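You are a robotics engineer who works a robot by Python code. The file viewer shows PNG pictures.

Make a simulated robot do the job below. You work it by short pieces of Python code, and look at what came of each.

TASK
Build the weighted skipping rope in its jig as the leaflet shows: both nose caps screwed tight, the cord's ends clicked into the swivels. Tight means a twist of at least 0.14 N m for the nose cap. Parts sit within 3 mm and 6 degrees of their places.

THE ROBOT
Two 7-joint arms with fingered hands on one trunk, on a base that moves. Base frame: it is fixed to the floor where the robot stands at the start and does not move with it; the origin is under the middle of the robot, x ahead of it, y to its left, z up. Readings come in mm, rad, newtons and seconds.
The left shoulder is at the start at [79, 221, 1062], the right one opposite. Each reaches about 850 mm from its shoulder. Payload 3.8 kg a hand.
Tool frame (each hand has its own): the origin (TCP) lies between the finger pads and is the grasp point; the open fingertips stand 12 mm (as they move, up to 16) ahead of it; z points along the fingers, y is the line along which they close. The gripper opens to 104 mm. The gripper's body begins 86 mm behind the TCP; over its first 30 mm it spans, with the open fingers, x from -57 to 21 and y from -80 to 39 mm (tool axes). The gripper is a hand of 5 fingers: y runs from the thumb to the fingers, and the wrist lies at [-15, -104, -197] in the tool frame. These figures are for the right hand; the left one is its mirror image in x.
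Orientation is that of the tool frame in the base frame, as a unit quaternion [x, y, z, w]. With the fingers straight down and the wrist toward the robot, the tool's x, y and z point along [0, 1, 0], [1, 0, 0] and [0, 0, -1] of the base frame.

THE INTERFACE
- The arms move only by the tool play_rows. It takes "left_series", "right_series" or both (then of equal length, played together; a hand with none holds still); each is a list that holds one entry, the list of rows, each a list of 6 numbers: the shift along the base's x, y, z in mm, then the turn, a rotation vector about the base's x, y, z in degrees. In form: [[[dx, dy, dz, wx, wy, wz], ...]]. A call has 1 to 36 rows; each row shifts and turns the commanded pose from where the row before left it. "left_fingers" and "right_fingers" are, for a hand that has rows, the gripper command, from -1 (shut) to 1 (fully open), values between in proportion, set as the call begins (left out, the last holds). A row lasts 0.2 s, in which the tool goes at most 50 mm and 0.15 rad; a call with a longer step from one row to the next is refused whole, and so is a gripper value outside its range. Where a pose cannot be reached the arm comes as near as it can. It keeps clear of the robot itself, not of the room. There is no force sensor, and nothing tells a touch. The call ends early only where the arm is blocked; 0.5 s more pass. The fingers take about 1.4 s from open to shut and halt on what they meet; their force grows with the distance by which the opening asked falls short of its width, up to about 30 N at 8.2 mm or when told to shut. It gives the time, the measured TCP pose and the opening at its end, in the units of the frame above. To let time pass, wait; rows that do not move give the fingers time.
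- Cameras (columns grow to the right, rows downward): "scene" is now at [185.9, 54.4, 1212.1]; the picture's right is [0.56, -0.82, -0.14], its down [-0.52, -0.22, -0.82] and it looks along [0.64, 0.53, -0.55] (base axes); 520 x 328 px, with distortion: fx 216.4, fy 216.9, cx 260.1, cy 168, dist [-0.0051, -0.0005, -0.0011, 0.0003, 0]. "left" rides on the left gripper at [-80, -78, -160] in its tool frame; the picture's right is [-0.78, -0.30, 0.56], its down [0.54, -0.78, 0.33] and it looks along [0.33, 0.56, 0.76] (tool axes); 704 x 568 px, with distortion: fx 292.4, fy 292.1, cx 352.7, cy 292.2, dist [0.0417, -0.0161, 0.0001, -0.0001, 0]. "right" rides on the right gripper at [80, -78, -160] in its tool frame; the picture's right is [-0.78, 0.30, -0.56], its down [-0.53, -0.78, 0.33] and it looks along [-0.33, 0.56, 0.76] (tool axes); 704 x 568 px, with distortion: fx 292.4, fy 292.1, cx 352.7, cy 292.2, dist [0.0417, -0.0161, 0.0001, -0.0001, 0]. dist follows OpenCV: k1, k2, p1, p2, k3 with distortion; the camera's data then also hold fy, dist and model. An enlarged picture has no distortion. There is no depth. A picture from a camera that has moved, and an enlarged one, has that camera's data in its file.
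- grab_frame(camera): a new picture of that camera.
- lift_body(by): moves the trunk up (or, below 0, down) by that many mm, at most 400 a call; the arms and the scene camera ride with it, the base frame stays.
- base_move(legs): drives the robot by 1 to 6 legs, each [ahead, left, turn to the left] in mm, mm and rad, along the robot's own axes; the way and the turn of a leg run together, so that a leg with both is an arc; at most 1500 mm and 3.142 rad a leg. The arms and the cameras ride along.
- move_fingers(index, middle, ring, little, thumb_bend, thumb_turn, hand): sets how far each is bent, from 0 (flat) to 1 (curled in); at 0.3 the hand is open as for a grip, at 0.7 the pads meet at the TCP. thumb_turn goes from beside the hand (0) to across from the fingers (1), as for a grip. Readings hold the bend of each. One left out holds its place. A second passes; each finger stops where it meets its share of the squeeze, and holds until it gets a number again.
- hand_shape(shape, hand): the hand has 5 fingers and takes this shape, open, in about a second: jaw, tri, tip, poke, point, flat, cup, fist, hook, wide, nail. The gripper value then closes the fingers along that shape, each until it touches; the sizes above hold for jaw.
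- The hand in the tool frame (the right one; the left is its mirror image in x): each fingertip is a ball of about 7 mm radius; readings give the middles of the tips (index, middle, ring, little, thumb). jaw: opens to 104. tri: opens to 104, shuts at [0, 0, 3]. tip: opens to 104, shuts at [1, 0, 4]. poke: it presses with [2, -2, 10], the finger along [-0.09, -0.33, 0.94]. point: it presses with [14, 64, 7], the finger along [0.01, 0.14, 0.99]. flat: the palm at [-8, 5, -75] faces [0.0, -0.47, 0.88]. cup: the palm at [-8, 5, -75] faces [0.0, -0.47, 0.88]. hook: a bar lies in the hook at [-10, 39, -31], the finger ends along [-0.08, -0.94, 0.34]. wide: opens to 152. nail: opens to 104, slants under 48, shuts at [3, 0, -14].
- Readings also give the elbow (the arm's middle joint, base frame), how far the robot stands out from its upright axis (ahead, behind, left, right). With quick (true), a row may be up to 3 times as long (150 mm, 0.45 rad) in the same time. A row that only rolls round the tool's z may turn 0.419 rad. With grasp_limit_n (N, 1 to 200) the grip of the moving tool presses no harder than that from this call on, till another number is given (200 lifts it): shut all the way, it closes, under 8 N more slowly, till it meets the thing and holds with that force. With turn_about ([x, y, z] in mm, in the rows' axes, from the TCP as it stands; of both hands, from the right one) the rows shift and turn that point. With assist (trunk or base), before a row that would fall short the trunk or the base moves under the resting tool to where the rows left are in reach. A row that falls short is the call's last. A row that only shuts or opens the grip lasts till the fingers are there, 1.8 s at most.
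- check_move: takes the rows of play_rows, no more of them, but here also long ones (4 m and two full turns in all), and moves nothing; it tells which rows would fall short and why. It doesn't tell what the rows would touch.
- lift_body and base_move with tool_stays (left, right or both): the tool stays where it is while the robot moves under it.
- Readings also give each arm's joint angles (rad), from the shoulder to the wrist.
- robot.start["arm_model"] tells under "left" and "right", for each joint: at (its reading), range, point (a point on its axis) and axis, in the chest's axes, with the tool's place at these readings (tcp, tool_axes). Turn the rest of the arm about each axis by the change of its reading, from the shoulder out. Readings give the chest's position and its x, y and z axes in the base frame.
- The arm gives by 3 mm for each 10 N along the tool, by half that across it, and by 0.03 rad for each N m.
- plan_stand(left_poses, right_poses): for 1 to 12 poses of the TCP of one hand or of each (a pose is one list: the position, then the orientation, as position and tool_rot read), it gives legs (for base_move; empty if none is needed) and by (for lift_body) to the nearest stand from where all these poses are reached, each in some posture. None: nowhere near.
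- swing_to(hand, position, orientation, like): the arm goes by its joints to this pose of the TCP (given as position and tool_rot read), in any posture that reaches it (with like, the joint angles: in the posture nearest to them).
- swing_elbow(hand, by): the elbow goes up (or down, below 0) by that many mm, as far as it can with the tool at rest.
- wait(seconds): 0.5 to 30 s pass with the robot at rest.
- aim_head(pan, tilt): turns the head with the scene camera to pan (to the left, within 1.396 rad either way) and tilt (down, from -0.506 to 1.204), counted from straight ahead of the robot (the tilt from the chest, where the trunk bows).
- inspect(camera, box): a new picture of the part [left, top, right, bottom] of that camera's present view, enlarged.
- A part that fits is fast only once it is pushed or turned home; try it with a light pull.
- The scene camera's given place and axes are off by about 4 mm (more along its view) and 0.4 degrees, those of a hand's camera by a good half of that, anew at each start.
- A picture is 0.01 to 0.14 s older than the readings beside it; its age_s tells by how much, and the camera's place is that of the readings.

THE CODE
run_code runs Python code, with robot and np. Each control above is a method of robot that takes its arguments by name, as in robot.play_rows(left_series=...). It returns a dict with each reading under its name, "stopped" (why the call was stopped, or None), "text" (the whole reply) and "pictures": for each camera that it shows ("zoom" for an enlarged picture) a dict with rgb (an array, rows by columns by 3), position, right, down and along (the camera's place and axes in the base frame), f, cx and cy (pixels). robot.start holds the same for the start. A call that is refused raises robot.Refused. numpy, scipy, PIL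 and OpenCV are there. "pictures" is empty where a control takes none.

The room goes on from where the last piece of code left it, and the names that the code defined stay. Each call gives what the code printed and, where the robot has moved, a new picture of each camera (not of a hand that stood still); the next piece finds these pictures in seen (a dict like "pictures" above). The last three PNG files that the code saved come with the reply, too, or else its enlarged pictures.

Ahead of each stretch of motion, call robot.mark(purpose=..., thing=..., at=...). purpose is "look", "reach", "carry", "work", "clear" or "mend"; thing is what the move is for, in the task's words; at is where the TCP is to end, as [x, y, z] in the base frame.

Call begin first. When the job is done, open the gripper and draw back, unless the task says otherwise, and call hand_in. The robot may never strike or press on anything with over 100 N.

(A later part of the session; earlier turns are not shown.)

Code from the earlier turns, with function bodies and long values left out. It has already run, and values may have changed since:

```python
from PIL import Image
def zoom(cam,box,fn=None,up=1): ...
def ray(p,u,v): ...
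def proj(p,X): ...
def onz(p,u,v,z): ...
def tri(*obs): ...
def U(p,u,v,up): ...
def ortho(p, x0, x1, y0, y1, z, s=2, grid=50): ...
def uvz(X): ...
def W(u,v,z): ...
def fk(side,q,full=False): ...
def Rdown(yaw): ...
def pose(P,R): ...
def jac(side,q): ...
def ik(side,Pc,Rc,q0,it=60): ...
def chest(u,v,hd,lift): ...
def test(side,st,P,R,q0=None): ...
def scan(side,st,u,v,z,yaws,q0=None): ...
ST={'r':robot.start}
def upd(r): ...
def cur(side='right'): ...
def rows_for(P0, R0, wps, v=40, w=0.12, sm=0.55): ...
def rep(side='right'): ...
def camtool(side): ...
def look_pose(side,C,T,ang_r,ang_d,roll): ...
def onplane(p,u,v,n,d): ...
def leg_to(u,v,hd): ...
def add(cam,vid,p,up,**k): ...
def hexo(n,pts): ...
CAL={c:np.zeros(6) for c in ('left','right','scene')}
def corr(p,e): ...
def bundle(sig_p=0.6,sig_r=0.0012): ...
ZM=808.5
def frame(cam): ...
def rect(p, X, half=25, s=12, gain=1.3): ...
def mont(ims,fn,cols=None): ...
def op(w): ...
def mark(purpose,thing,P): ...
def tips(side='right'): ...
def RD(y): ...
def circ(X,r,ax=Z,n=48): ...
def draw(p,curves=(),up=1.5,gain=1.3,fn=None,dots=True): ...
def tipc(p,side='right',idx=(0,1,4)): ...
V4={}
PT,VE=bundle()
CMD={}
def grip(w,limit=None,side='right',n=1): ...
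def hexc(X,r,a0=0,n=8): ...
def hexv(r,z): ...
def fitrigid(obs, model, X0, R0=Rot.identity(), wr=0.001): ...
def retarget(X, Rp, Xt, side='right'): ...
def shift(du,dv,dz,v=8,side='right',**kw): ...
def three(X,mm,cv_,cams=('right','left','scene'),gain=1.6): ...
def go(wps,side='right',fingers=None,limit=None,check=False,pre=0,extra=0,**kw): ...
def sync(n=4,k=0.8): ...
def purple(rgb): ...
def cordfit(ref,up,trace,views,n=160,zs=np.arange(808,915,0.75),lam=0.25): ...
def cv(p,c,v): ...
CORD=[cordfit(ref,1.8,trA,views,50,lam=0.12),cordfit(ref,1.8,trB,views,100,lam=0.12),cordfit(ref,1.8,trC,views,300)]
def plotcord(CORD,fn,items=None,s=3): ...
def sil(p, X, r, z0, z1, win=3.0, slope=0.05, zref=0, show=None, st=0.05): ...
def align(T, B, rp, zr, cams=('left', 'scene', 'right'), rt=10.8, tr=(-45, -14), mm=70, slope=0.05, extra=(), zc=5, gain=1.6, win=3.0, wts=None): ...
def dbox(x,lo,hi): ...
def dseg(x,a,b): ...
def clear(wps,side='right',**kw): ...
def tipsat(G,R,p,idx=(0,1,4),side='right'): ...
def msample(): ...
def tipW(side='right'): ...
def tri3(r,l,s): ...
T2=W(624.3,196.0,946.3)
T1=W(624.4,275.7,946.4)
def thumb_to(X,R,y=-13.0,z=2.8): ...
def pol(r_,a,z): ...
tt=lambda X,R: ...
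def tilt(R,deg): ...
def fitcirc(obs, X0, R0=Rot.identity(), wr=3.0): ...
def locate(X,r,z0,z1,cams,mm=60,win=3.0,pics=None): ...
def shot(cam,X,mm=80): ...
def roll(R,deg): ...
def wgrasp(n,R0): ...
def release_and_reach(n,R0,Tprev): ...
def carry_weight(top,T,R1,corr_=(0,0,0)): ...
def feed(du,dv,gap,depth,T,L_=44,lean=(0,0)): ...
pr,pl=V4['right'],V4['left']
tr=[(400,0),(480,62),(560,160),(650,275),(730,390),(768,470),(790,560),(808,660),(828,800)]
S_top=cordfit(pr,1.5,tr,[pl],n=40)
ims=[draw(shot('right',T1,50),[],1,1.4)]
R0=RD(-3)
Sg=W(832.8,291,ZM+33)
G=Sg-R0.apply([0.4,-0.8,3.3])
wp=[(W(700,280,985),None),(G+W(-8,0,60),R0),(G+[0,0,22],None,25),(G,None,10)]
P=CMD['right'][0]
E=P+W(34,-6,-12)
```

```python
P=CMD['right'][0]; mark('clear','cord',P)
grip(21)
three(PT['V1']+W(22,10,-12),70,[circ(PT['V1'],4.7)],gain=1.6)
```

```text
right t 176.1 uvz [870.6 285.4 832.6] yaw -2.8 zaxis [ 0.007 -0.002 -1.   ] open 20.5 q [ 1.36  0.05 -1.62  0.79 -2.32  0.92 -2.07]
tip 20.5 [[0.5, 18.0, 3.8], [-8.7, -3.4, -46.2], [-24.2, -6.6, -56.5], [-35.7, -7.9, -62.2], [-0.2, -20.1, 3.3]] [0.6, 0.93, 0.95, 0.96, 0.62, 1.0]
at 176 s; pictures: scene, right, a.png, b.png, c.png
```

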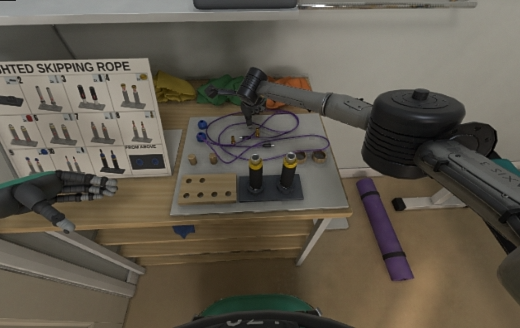

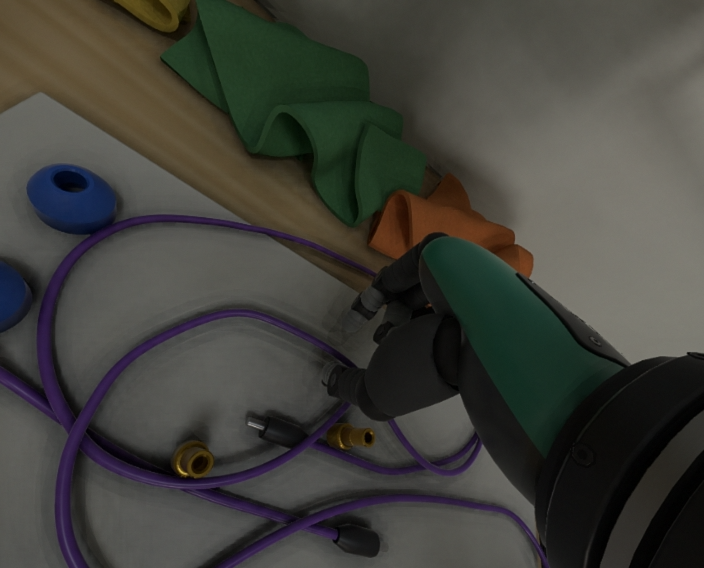

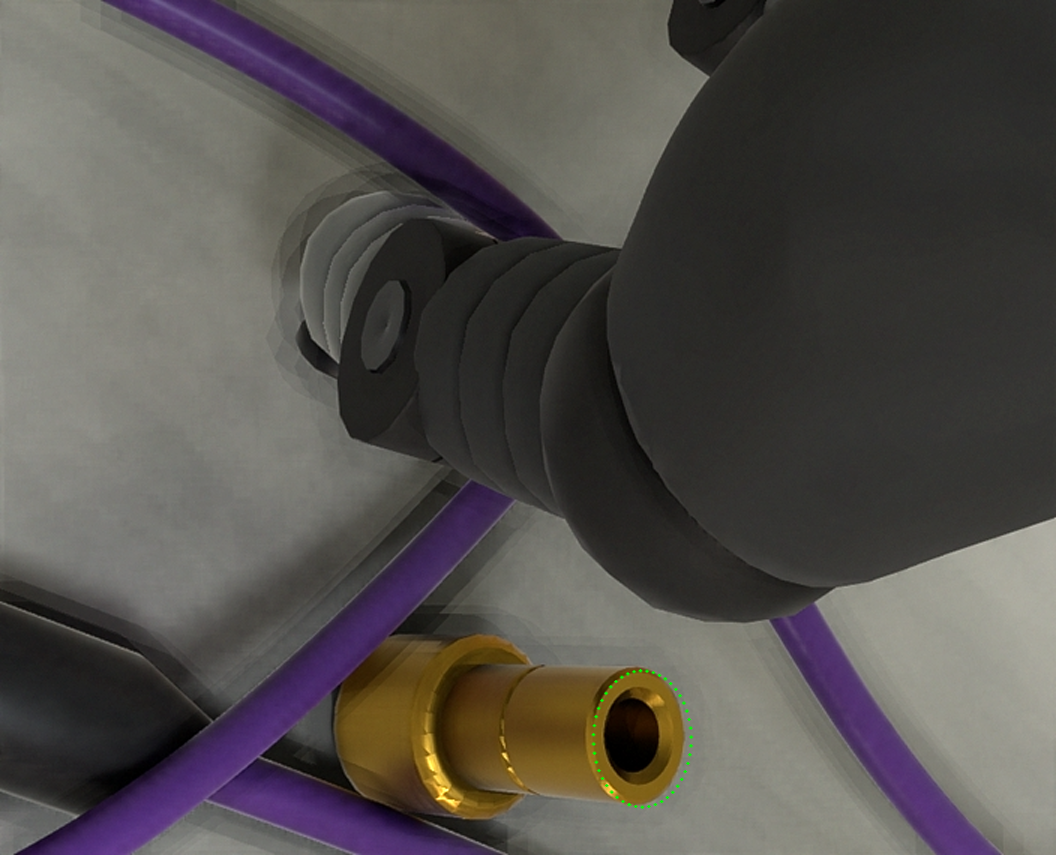

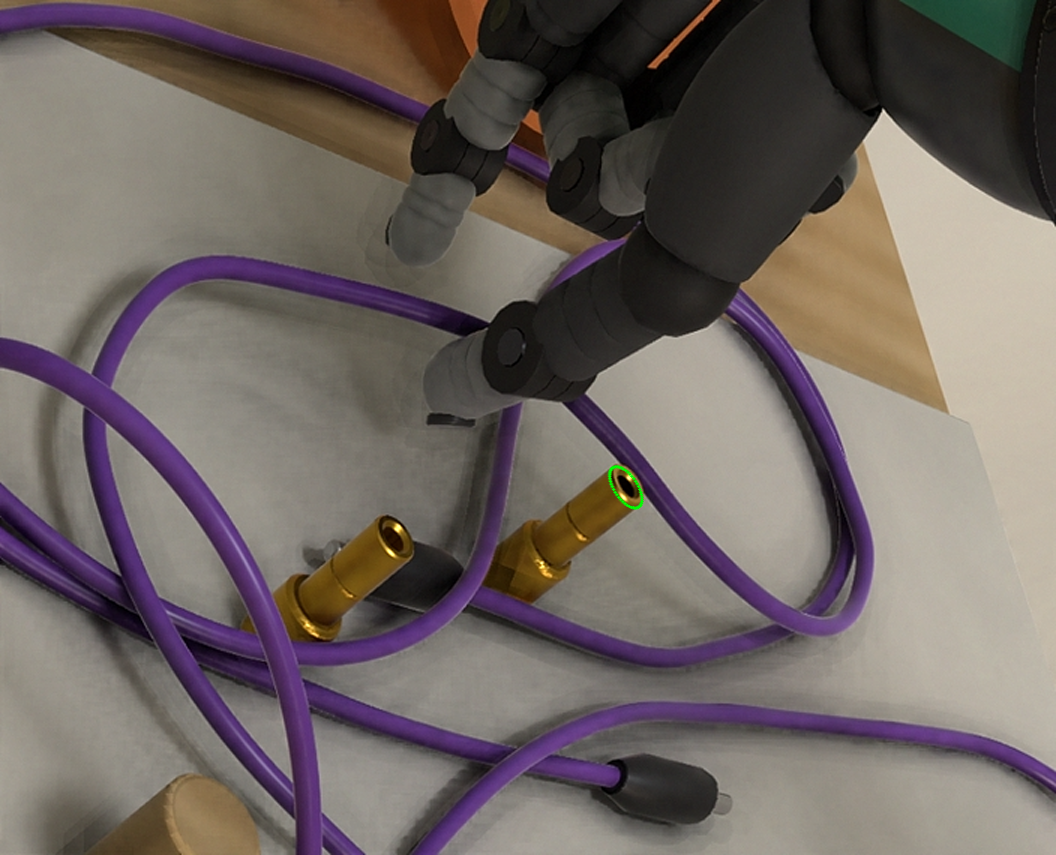

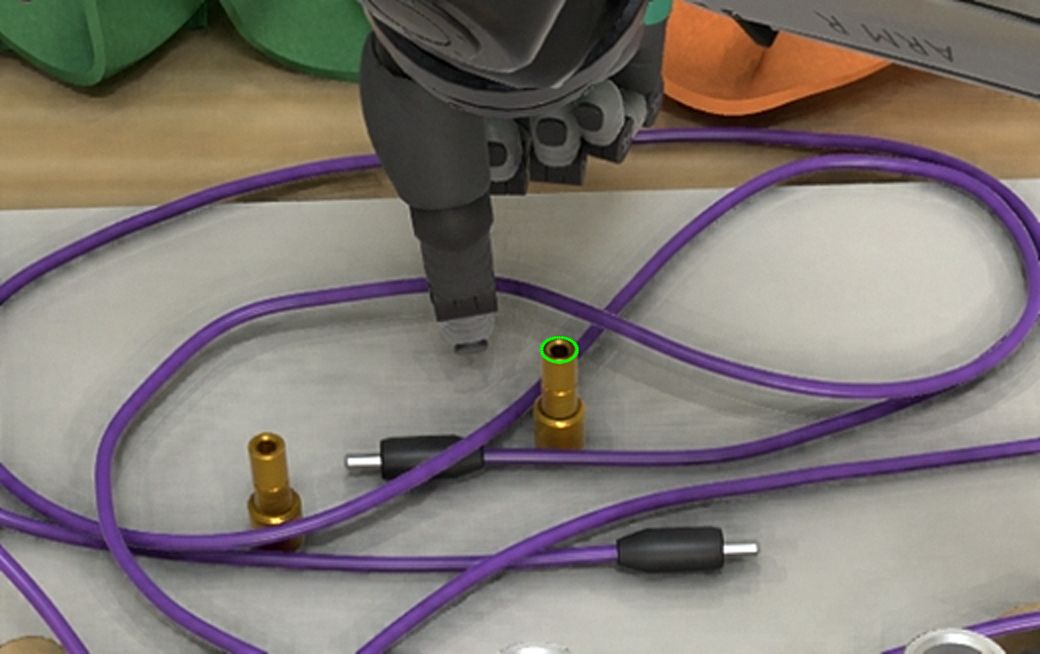

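```python
P=CMD['right'][0]; mark('clear','cord',P+W(-14,0,6))
go([(P+W(-14,0,6),None,4)])
three(PT['V1']+W(22,10,-12),70,[circ(PT['V1'],4.7)],gain=1.6)
```

```text
right t 177.5 uvz [856.6 283.9 838.4] yaw -2.8 zaxis [ 0.008 -0.001 -1.   ] open 23.1 q [ 1.37  0.12 -1.64  0.92 -2.35  0.97 -2.  ]
  read-cmd [ 0.5 -0.7 -0.4] [ 0.04 -0.48  0.23]
at 178 s; pictures: scene, right, a.png, b.png, c.png
```

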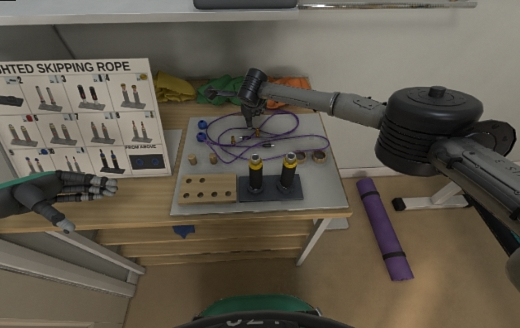

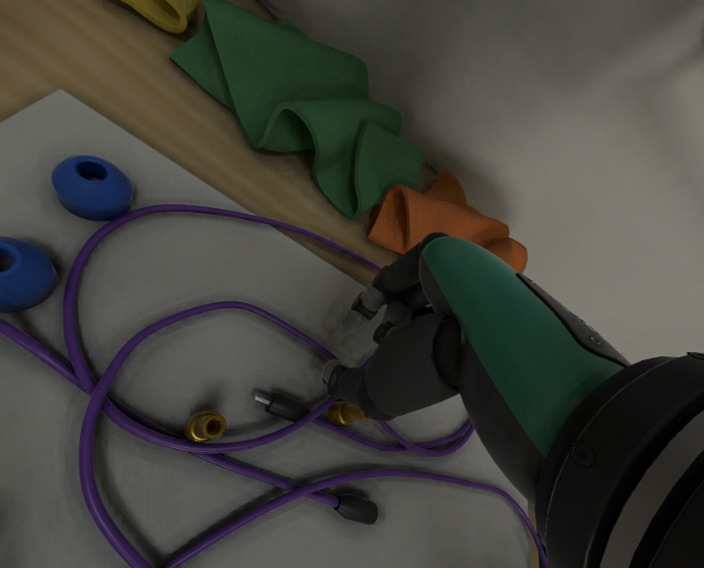

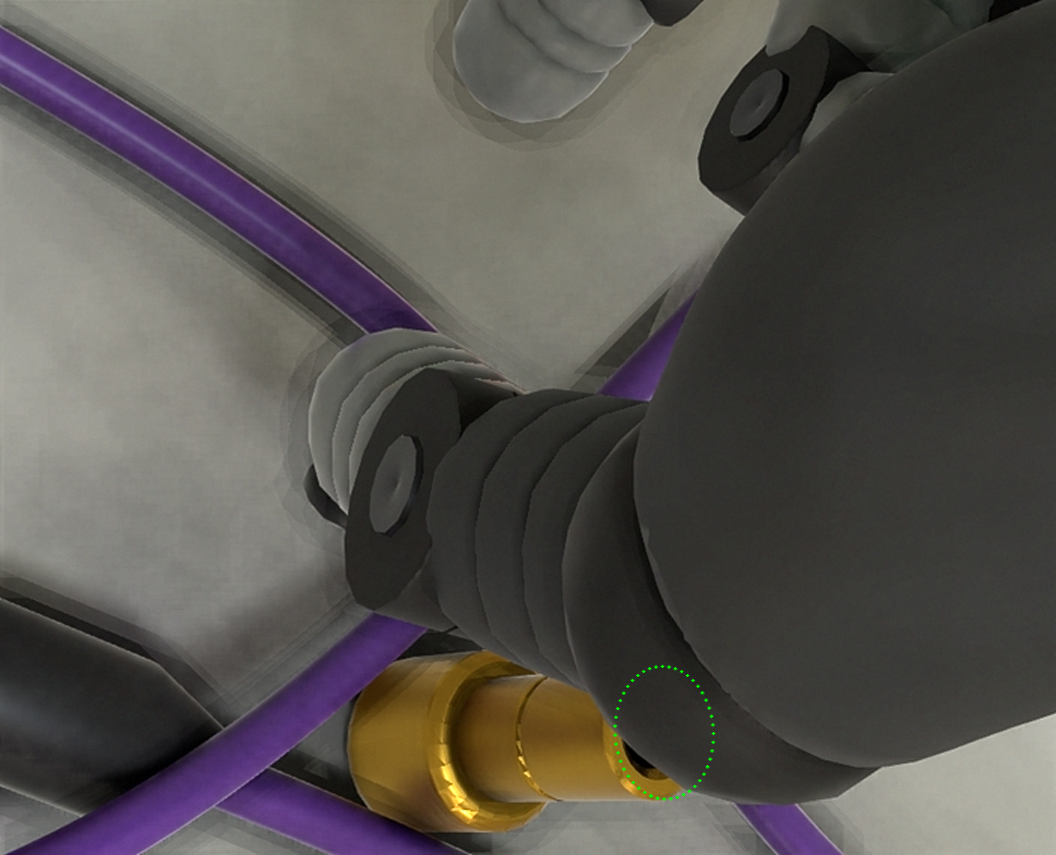

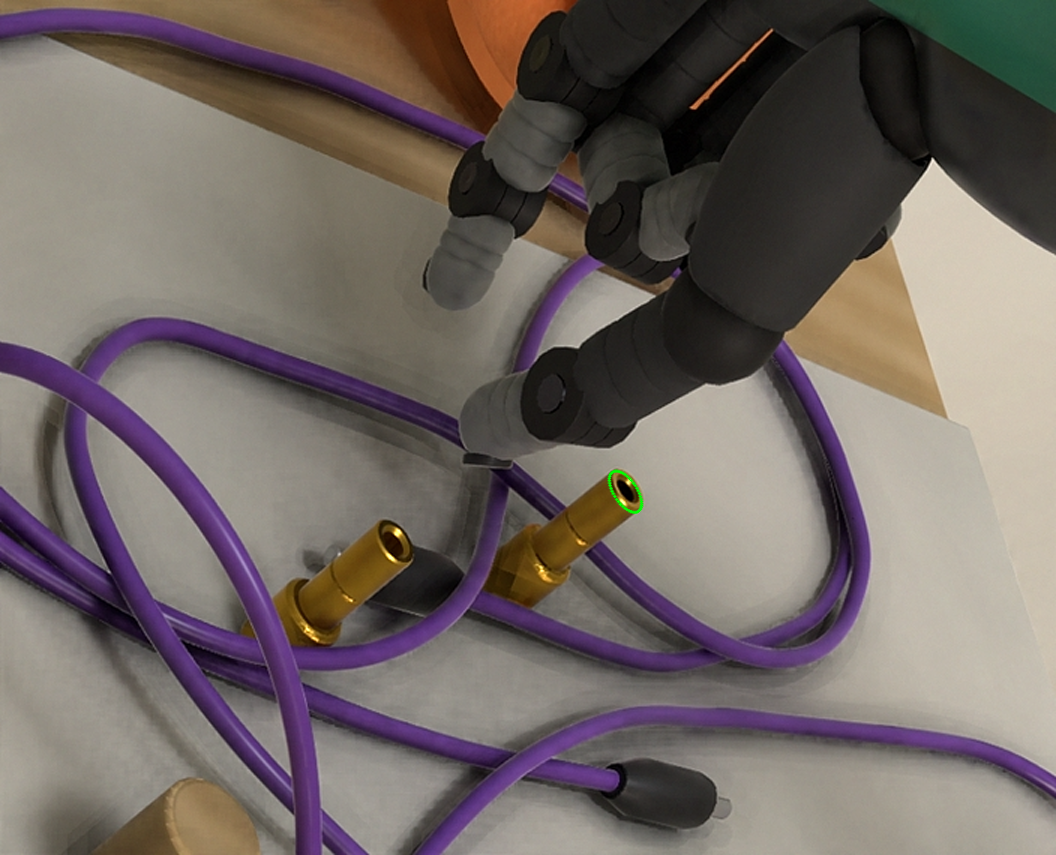

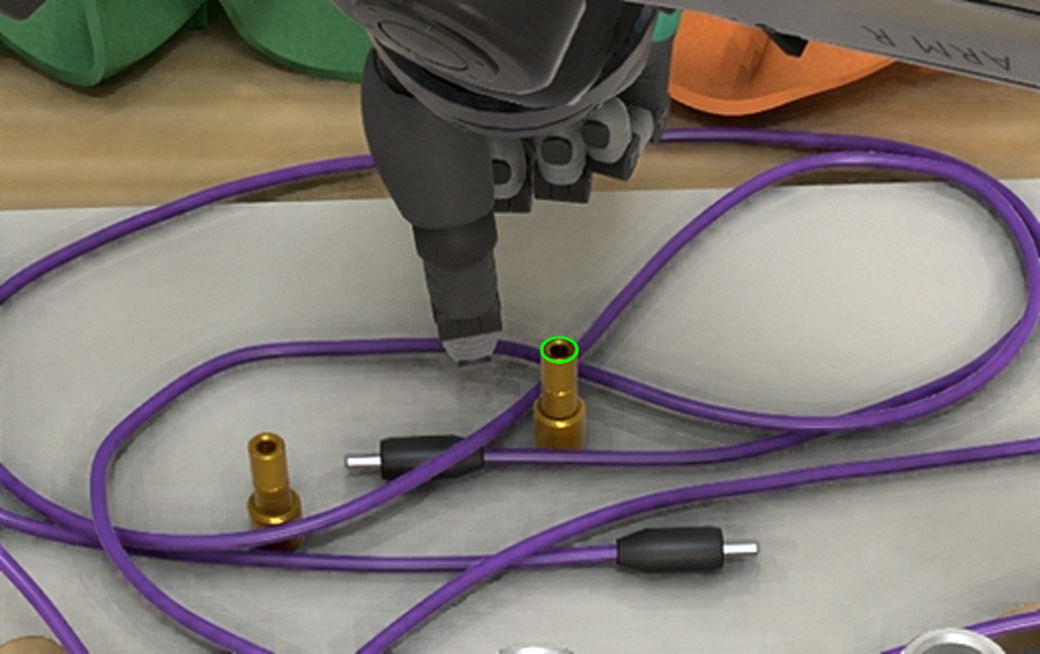

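```python
sync()
P=CMD['right'][0]; R0=RD(5); topV=PT['V1']+W(0,0.4,0); G=topV-[0,0,6.5]-R0.apply([0.5,-1.2,3.3])
wp=[(P+W(-3,0,20),None,14),(G+W(6,4,24),R0,20),(G+[0,0,14],None,14),(G,None,8)]
mark('reach','swivel',G); go(wp); tips(); msample()
ims=[]
for c in ('right','left','scene'):
    p=shot(c,topV-[0,0,8],45); V4[c]=p; ims.append(draw(p,[circ(topV,4.7)]+tipc(p,idx=(0,4)),1 if c!='scene' else 1.35,1.5))
mont(ims[:2],'a.png',2); Image.fromarray(np.array(ims[2])).save('b.png')
```

```text
sync [ 0.1  0.1 -0.3] [-0.04 -0.3   0.23]
right t 179.2 uvz [823.3 261.4 841.6] yaw 5.0 zaxis [-0.002 -0.004 -1.   ] open 23.1 q [ 1.36  0.32 -1.63  1.23 -2.37  0.96 -2.05]
  read-cmd [-0.1 -0.7 -0.1] [-0.25  0.04 -0.02]
tip 23.1 [[0.5, 18.0, 3.8], [-8.7, -3.4, -46.2], [-24.2, -6.6, -56.5], [-35.7, -7.9, -62.2], [-0.5, -18.9, 3.1]] [0.61, 0.93, 0.95, 0.96, 0.61, 1.0]
at 179 s; pictures: scene, right, a.png, b.png
```

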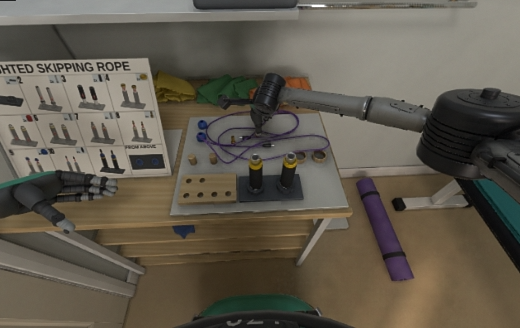

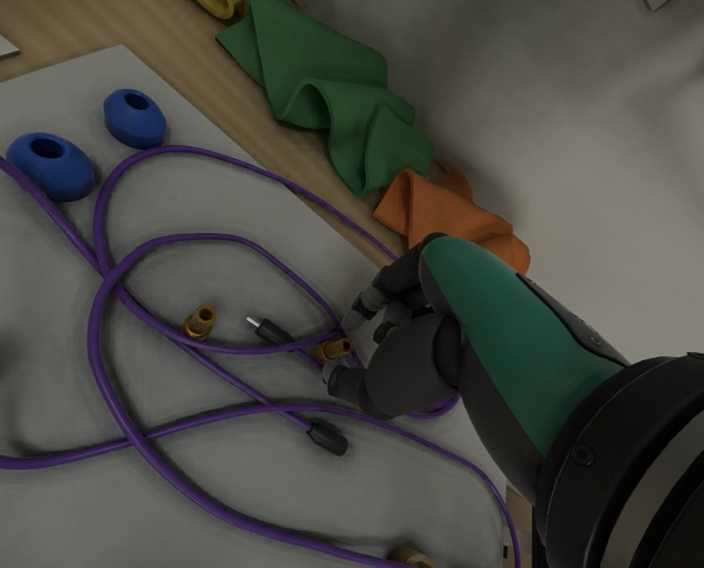

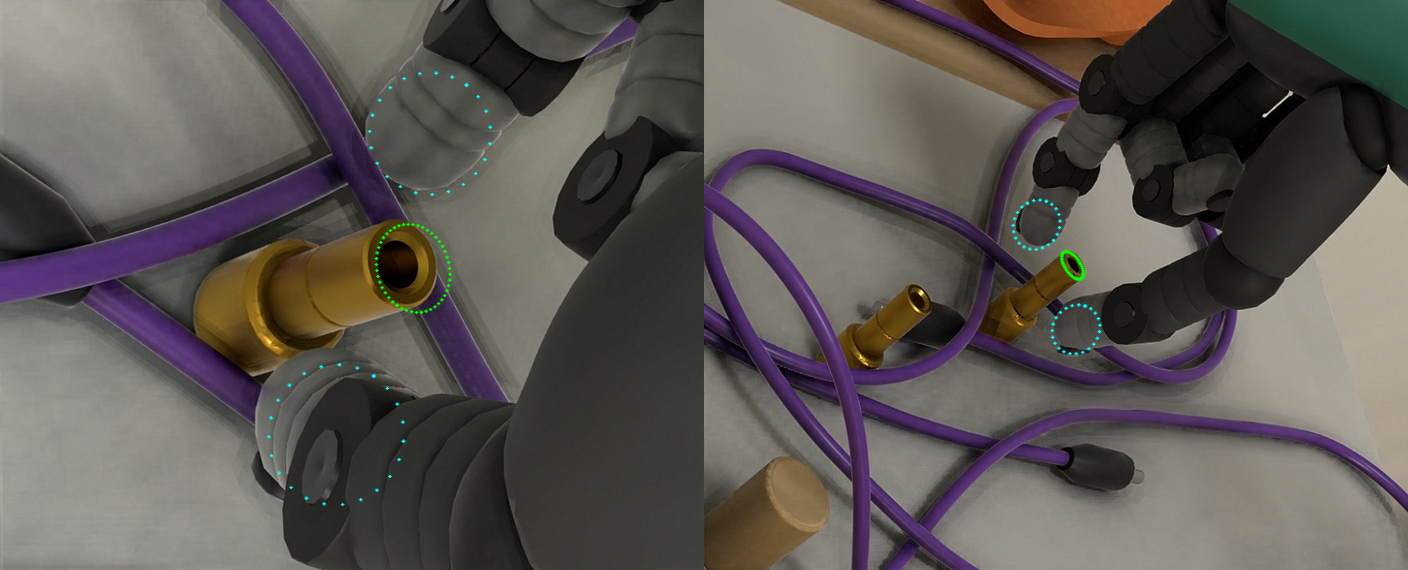

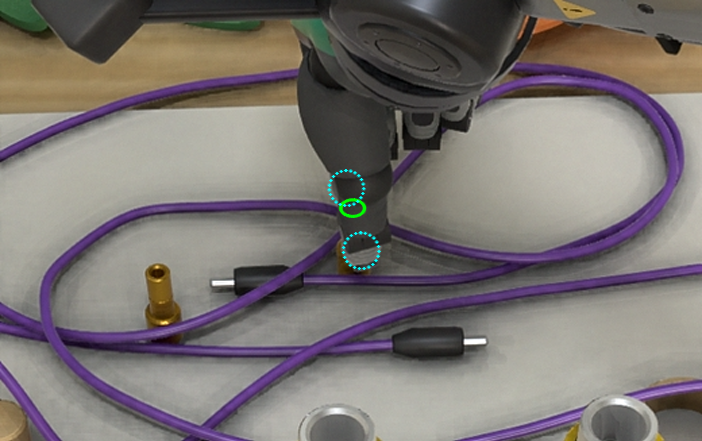

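```python
P=CMD['right'][0]; mark('reach','swivel',P+W(0,1.1,0))
go([(P+W(0,1.1,0),None,2)],fingers=op(3.5),extra=2); tips()
p=shot('right',topV-[0,0,8],40); draw(p,[circ(topV,4.7)]+tipc(p,idx=(0,4)),1,1.5,fn='a.png')
p=shot('left',topV-[0,0,8],40); draw(p,[circ(topV,4.7)]+tipc(p,idx=(0,4)),1,1.5,fn='b.png')
```

```text
right t 181.1 uvz [823.1 262.5 842.5] yaw 5.0 zaxis [-0.    -0.006 -1.   ] open 2.7 q [ 1.36  0.32 -1.63  1.23 -2.37  0.97 -2.05]
  read-cmd [-0.2 -0.7  0.8] [-0.32 -0.05 -0.02]
tip 2.7 [[0.2, 7.7, 4.3], [-8.7, -3.4, -46.2], [-24.2, -6.6, -56.5], [-35.7, -7.9, -62.2], [-0.1, -9.3, 3.3]] [0.68, 0.93, 0.95, 0.97, 0.69, 1.0]
at 181 s; pictures: scene, right, a.png, b.png
```

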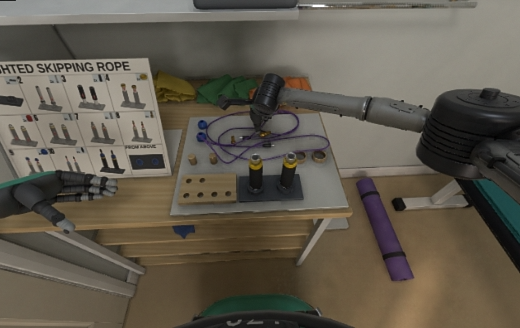

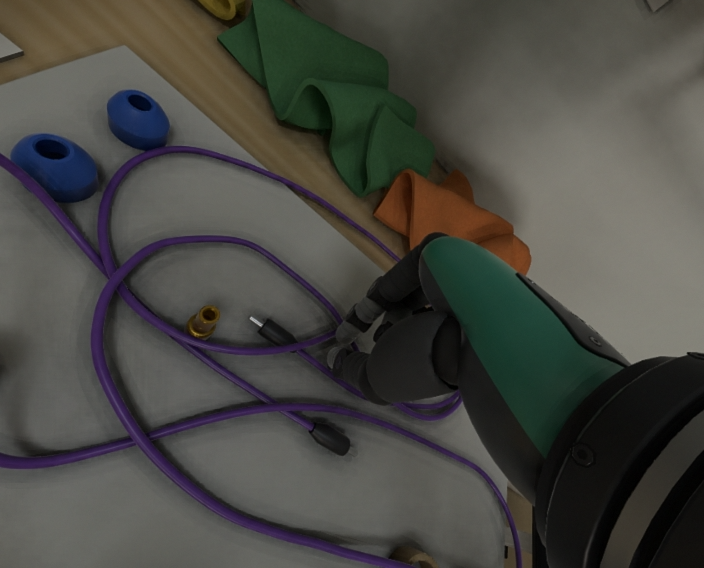

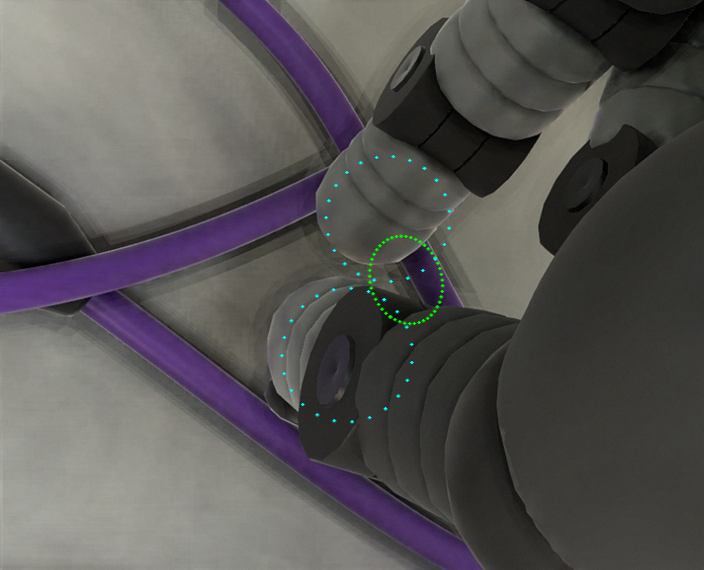

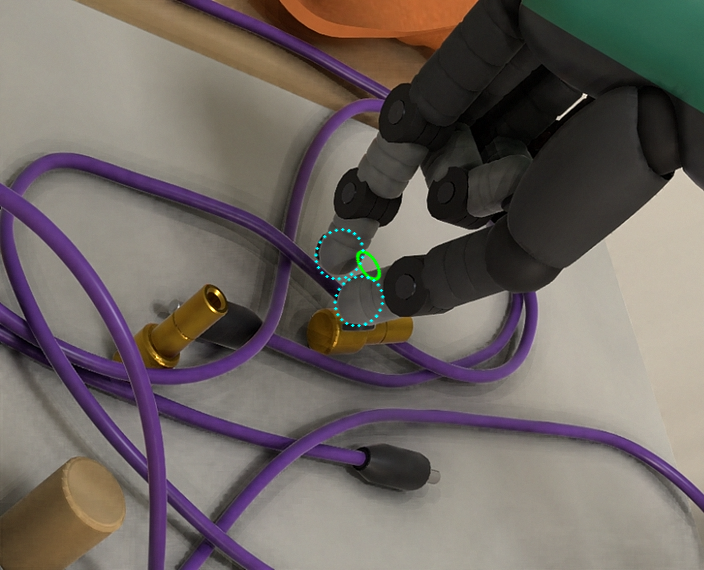

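```python
X=W(815,240,ZM+10)
three(X,45,[],cams=('right','left','scene'),gain=1.7)
```

```text
at 181 s; pictures: a.png, b.png, c.png
```

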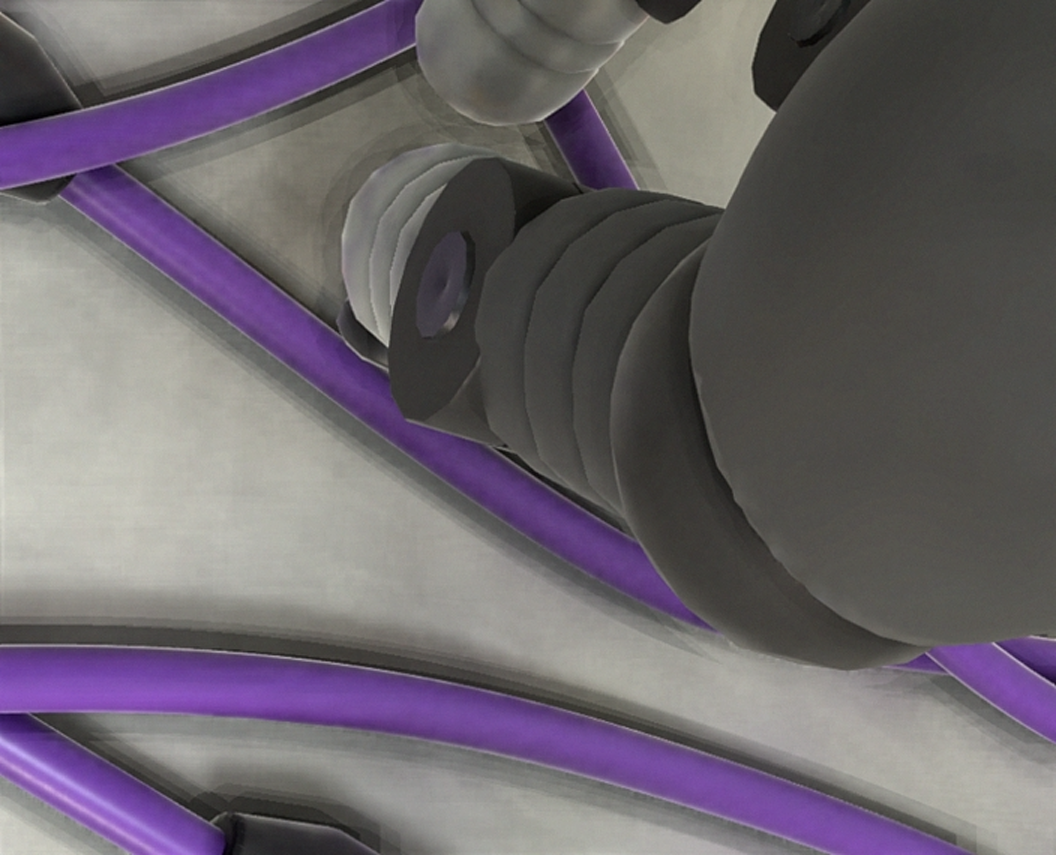

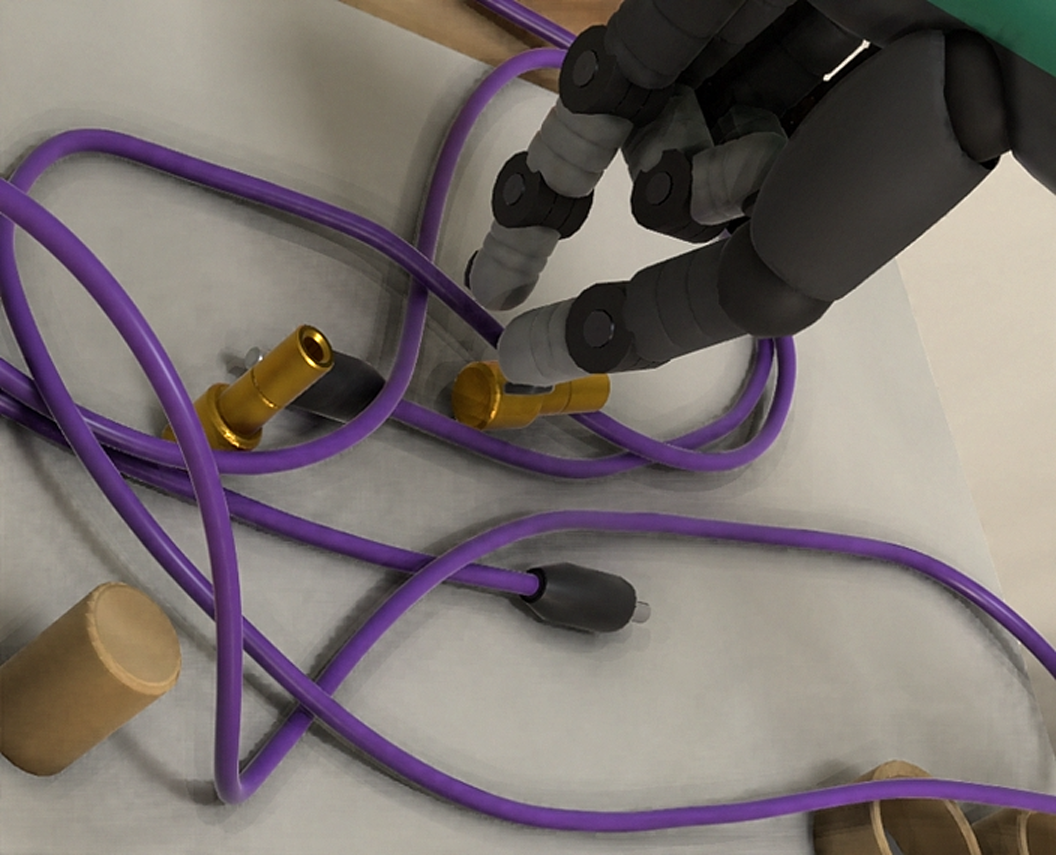

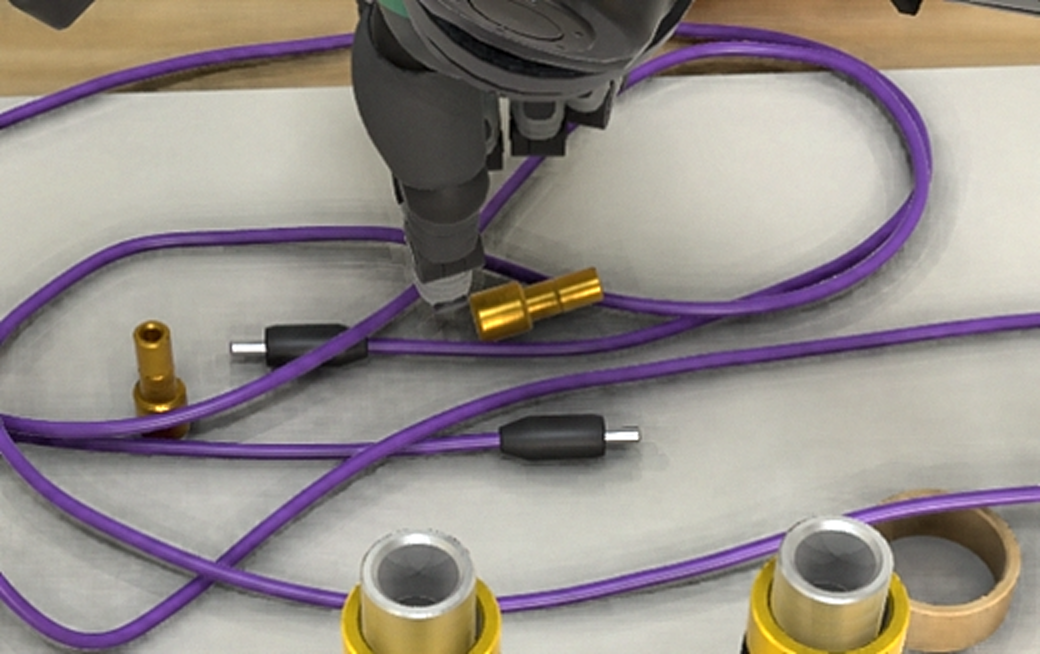

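```python
pl,ps=V4['left'],V4['scene']
Xb,e1=tri(U(pl,477,396,1.5),U(ps,476,316,2)); Xt,e2=tri(U(pl,598,392,1.5),U(ps,599,285,2))
print(uvz(Xb),e1,uvz(Xt),e2,np.linalg.norm(Xt-Xb))
print(CAL)
ims=[]
for c,up in (('scene',2),('left',1.5),('right',1.5)):
    p=shot(c,topV-[0,0,8],25); draw(p,[circ(topV,4.7),circ(topV-[0,0,36],7)]+tipc(p,idx=(0,4)),up,1.8,fn={'scene':'a','left':'b','right':'c'}[c]+'.png')
print(uvz(CMD['right'][0]),uvz(topV))
```

```text
[819.7 252.7 817.7] [0.1, 0.1] [824.2 218.6 824. ] [0.3, 0.3] 34.97055904614627
{'left': array([-1.59609898e+00, -3.36882178e+00, -3.91476948e-01, -1.66563834e-03,
        2.71907602e-03,  2.67107711e-03]), 'right': array([-1.06513469e+00, -1.06987334e-01,  1.84575902e+00, -2.71689415e-03,
        4.43541520e-03, -5.72771694e-05]), 'scene': array([-7.55082108e-01,  3.21766550e+00,  1.23220238e+01, -3.89463355e-03,
        1.20591125e-03, -4.82619536e-03])}
[823.4 263.2 841.7] [822.1 262.5 844.9]
at 181 s; pictures: a.png, b.png, c.png
```

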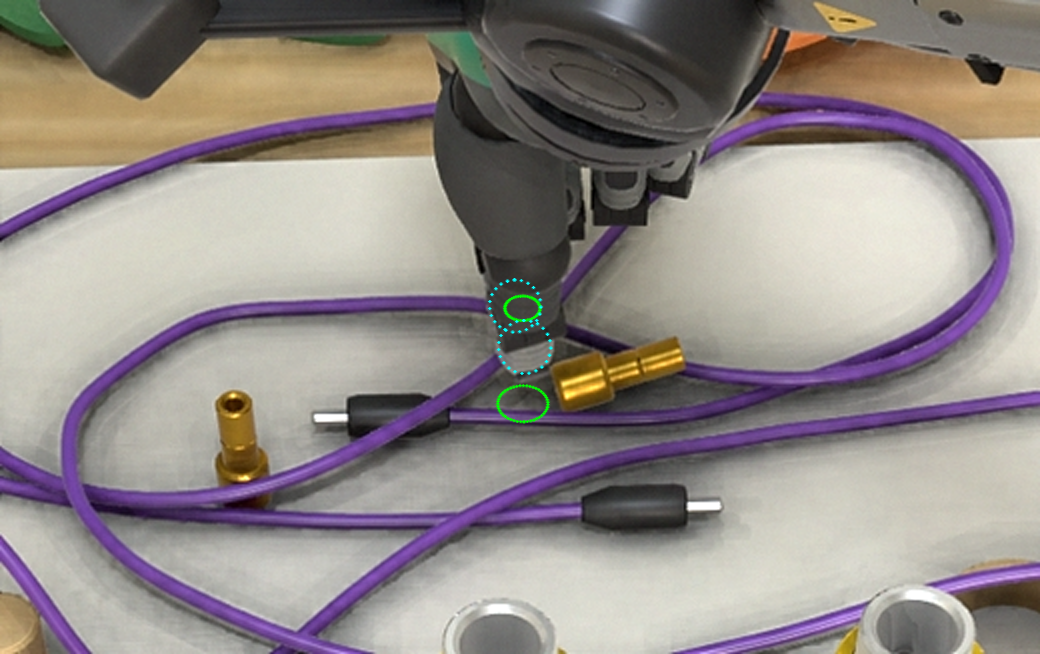

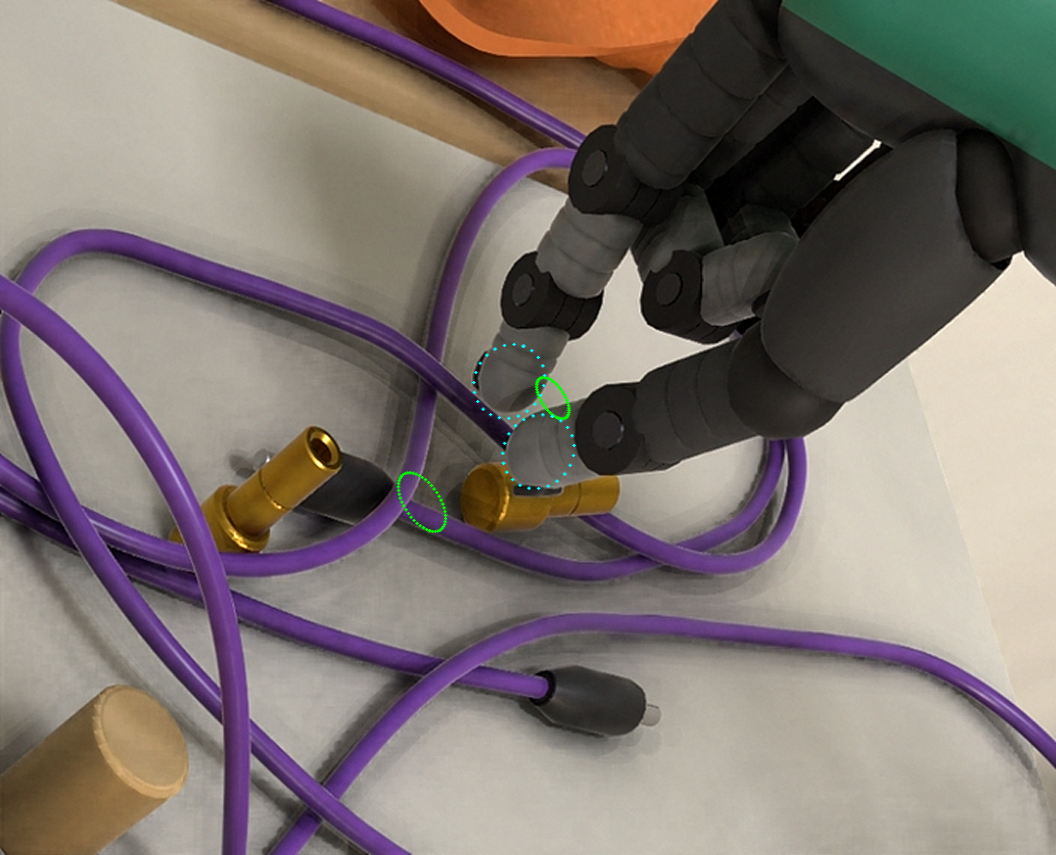

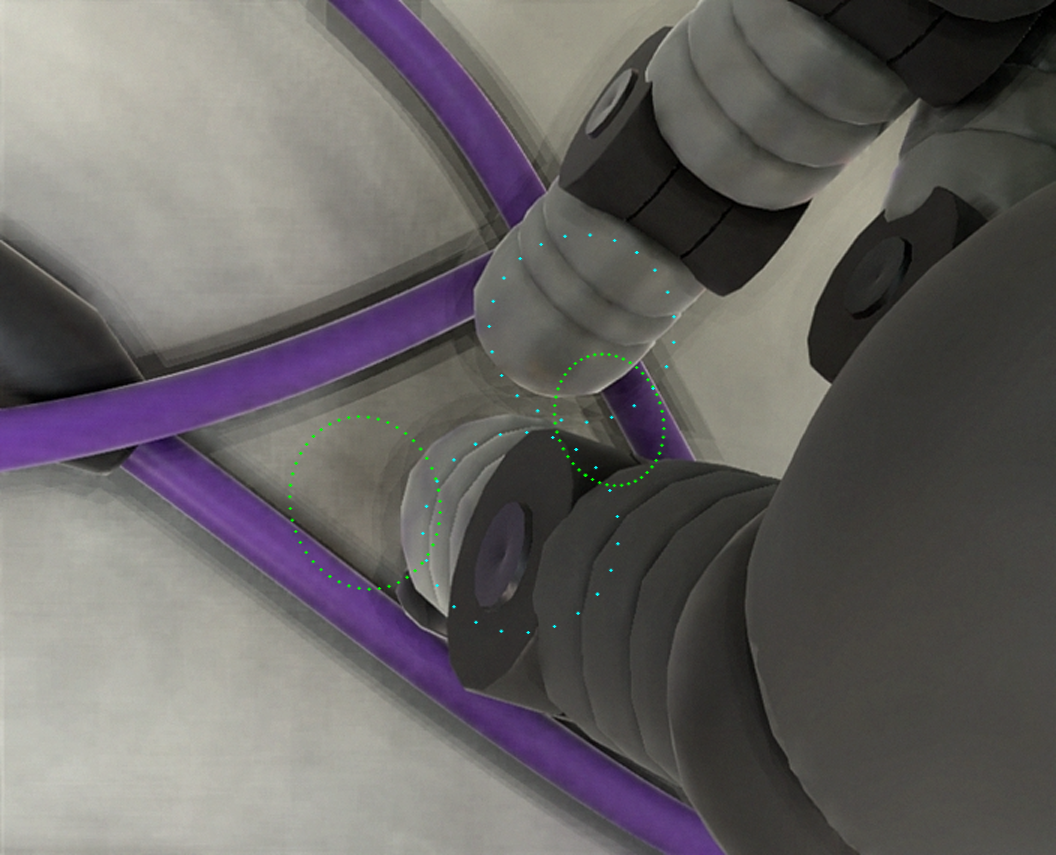

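```python
r=ST['r']; print([k for k in r if 'chest' in k.lower()])
def chestnow():
    r=ST['r']; k=[k for k in r if 'chest' in k.lower()]; return {a:r[a] for a in k}
print(chestnow(), r['robot x, y, heading'])
```

```text
['chest position', 'chest axes']
{'chest position': [127.0, 325.3, 1208.7], 'chest axes': [[0.9728, 0.2164, -0.083], [-0.2172, 0.9761, -0.0001], [0.081, 0.0181, 0.9965]]} [129.9, 325.9, 0.214]
at 181 s; pictures: none, as the robot has not moved
```

```python
def now_ik(P,R,q0=None,side='right'):
    r=ST['r']; c=np.array(r['chest position']); A=np.array(r['chest axes']).T
    return ik(side,A.T@(P-c),A.T@R.as_matrix(),r[side+'_joint angles'] if q0 is None else q0)
print(now_ik(*cur())[0].round(2),ST['r']['right_joint angles'])
def table(P,yaws,rolls,tl=0,side='right'):
    print('roll\\yaw',' '.join('%5d'%y for y in yaws))
    for rl in rolls:
        o=[]
        for y in yaws:
            q=None
            for f in (0.5,1): q,m,_=now_ik(P,roll(tilt(RD(y*f),tl*f),rl*f),q,side)
            o.append('%5.2f'%m if m>-0.005 else '    -')
        print('%7d '%rl,' '.join(o))
print('at swivel'); table(W(822,235,825),[-30,-15,0,15,30],[-45,-30,0,30,45,60])
print('at T2'); table(T2+[0,0,25],[-60,-40,-20,0,20,40,60],[-80,-60,-45,-30,0,30,45,60,80])
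```

```text
[ 1.48  0.3  -1.82  1.23 -2.26  0.89 -1.96] [1.361, 0.321, -1.628, 1.23, -2.37, 0.967, -2.049]
at swivel
roll\yaw   -30   -15     0    15    30
    -45      -     -  0.15  0.36  0.27
    -30      -  0.19  0.39  0.45  0.37
      0   0.56  0.56  0.56  0.66  0.36
     30   0.23  0.30  0.74  0.13     -
     45      -  0.29  0.48     -     -
     60   0.06  0.65     -     -     -
at T2
roll\yaw   -60   -40   -20     0    20    40    60
    -80      -     -     -  0.02  0.08  0.10     -
    -60      -  0.01  0.11  0.20  0.27  0.19     -
    -45   0.06  0.16  0.25  0.32  0.32  0.14  0.04
    -30   0.21  0.29  0.36  0.41  0.25  0.14  0.11
      0   0.39  0.39  0.28  0.21  0.21  0.27     -
     30   0.18  0.08  0.07  0.16  0.32  0.05     -
     45   0.08     -  0.05  0.20  0.36     -     -
     60   0.05     -  0.09  0.27  0.19     -     -
     80      -     -  0.22  0.42  0.08     -     -
at 181 s; pictures: none, as the robot has not moved
```

```python
sd=(Xt-Xb)/np.linalg.norm(Xt-Xb)
R0=roll(RD(6),34); Cg=Xb+sd*10; G=Cg-R0.apply([0.6,-1.2,3.5])
P=CMD['right'][0]
wp=[(P+W(0,-2,12),None,12),(G+[0,0,34],R0)]
clear(wp); go(wp,check=True)
mark('mend','swivel',G); go(wp,fingers=op(24)); tips(); msample()
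def swv(Xb,sd): return [circ(Xb+sd*0.5,7,sd),circ(Xb+sd*14,7,sd),circ(Xb+sd*35.7,4.7,sd)]
three(Xb+sd*16,40,swv(Xb,sd),gain=1.7)
```

```text
clearance {'shelf': 108, 'tray': 128, 'leaflet': 155, 'handles': 61, 'other': 245, 'mat': 40}
8 rows: every row is in reach
right t 183.0 uvz [822.4 240.7 857.5] yaw 6.1 zaxis [-0.06   0.555 -0.83 ] open 21.5 q [ 1.2   0.58 -1.44  1.27 -1.81  0.5  -2.41]
  read-cmd [0.  0.  1.4] [-0.07  0.03  0.08]
tip 21.5 [[0.2, 18.1, 3.9], [-8.7, -3.4, -46.2], [-24.7, -6.7, -54.3], [-35.7, -7.9, -62.2], [0.0, -19.5, 3.1]] [0.6, 0.93, 0.95, 0.96, 0.62, 1.0]
at 183 s; pictures: scene, right, a.png, b.png, c.png
```

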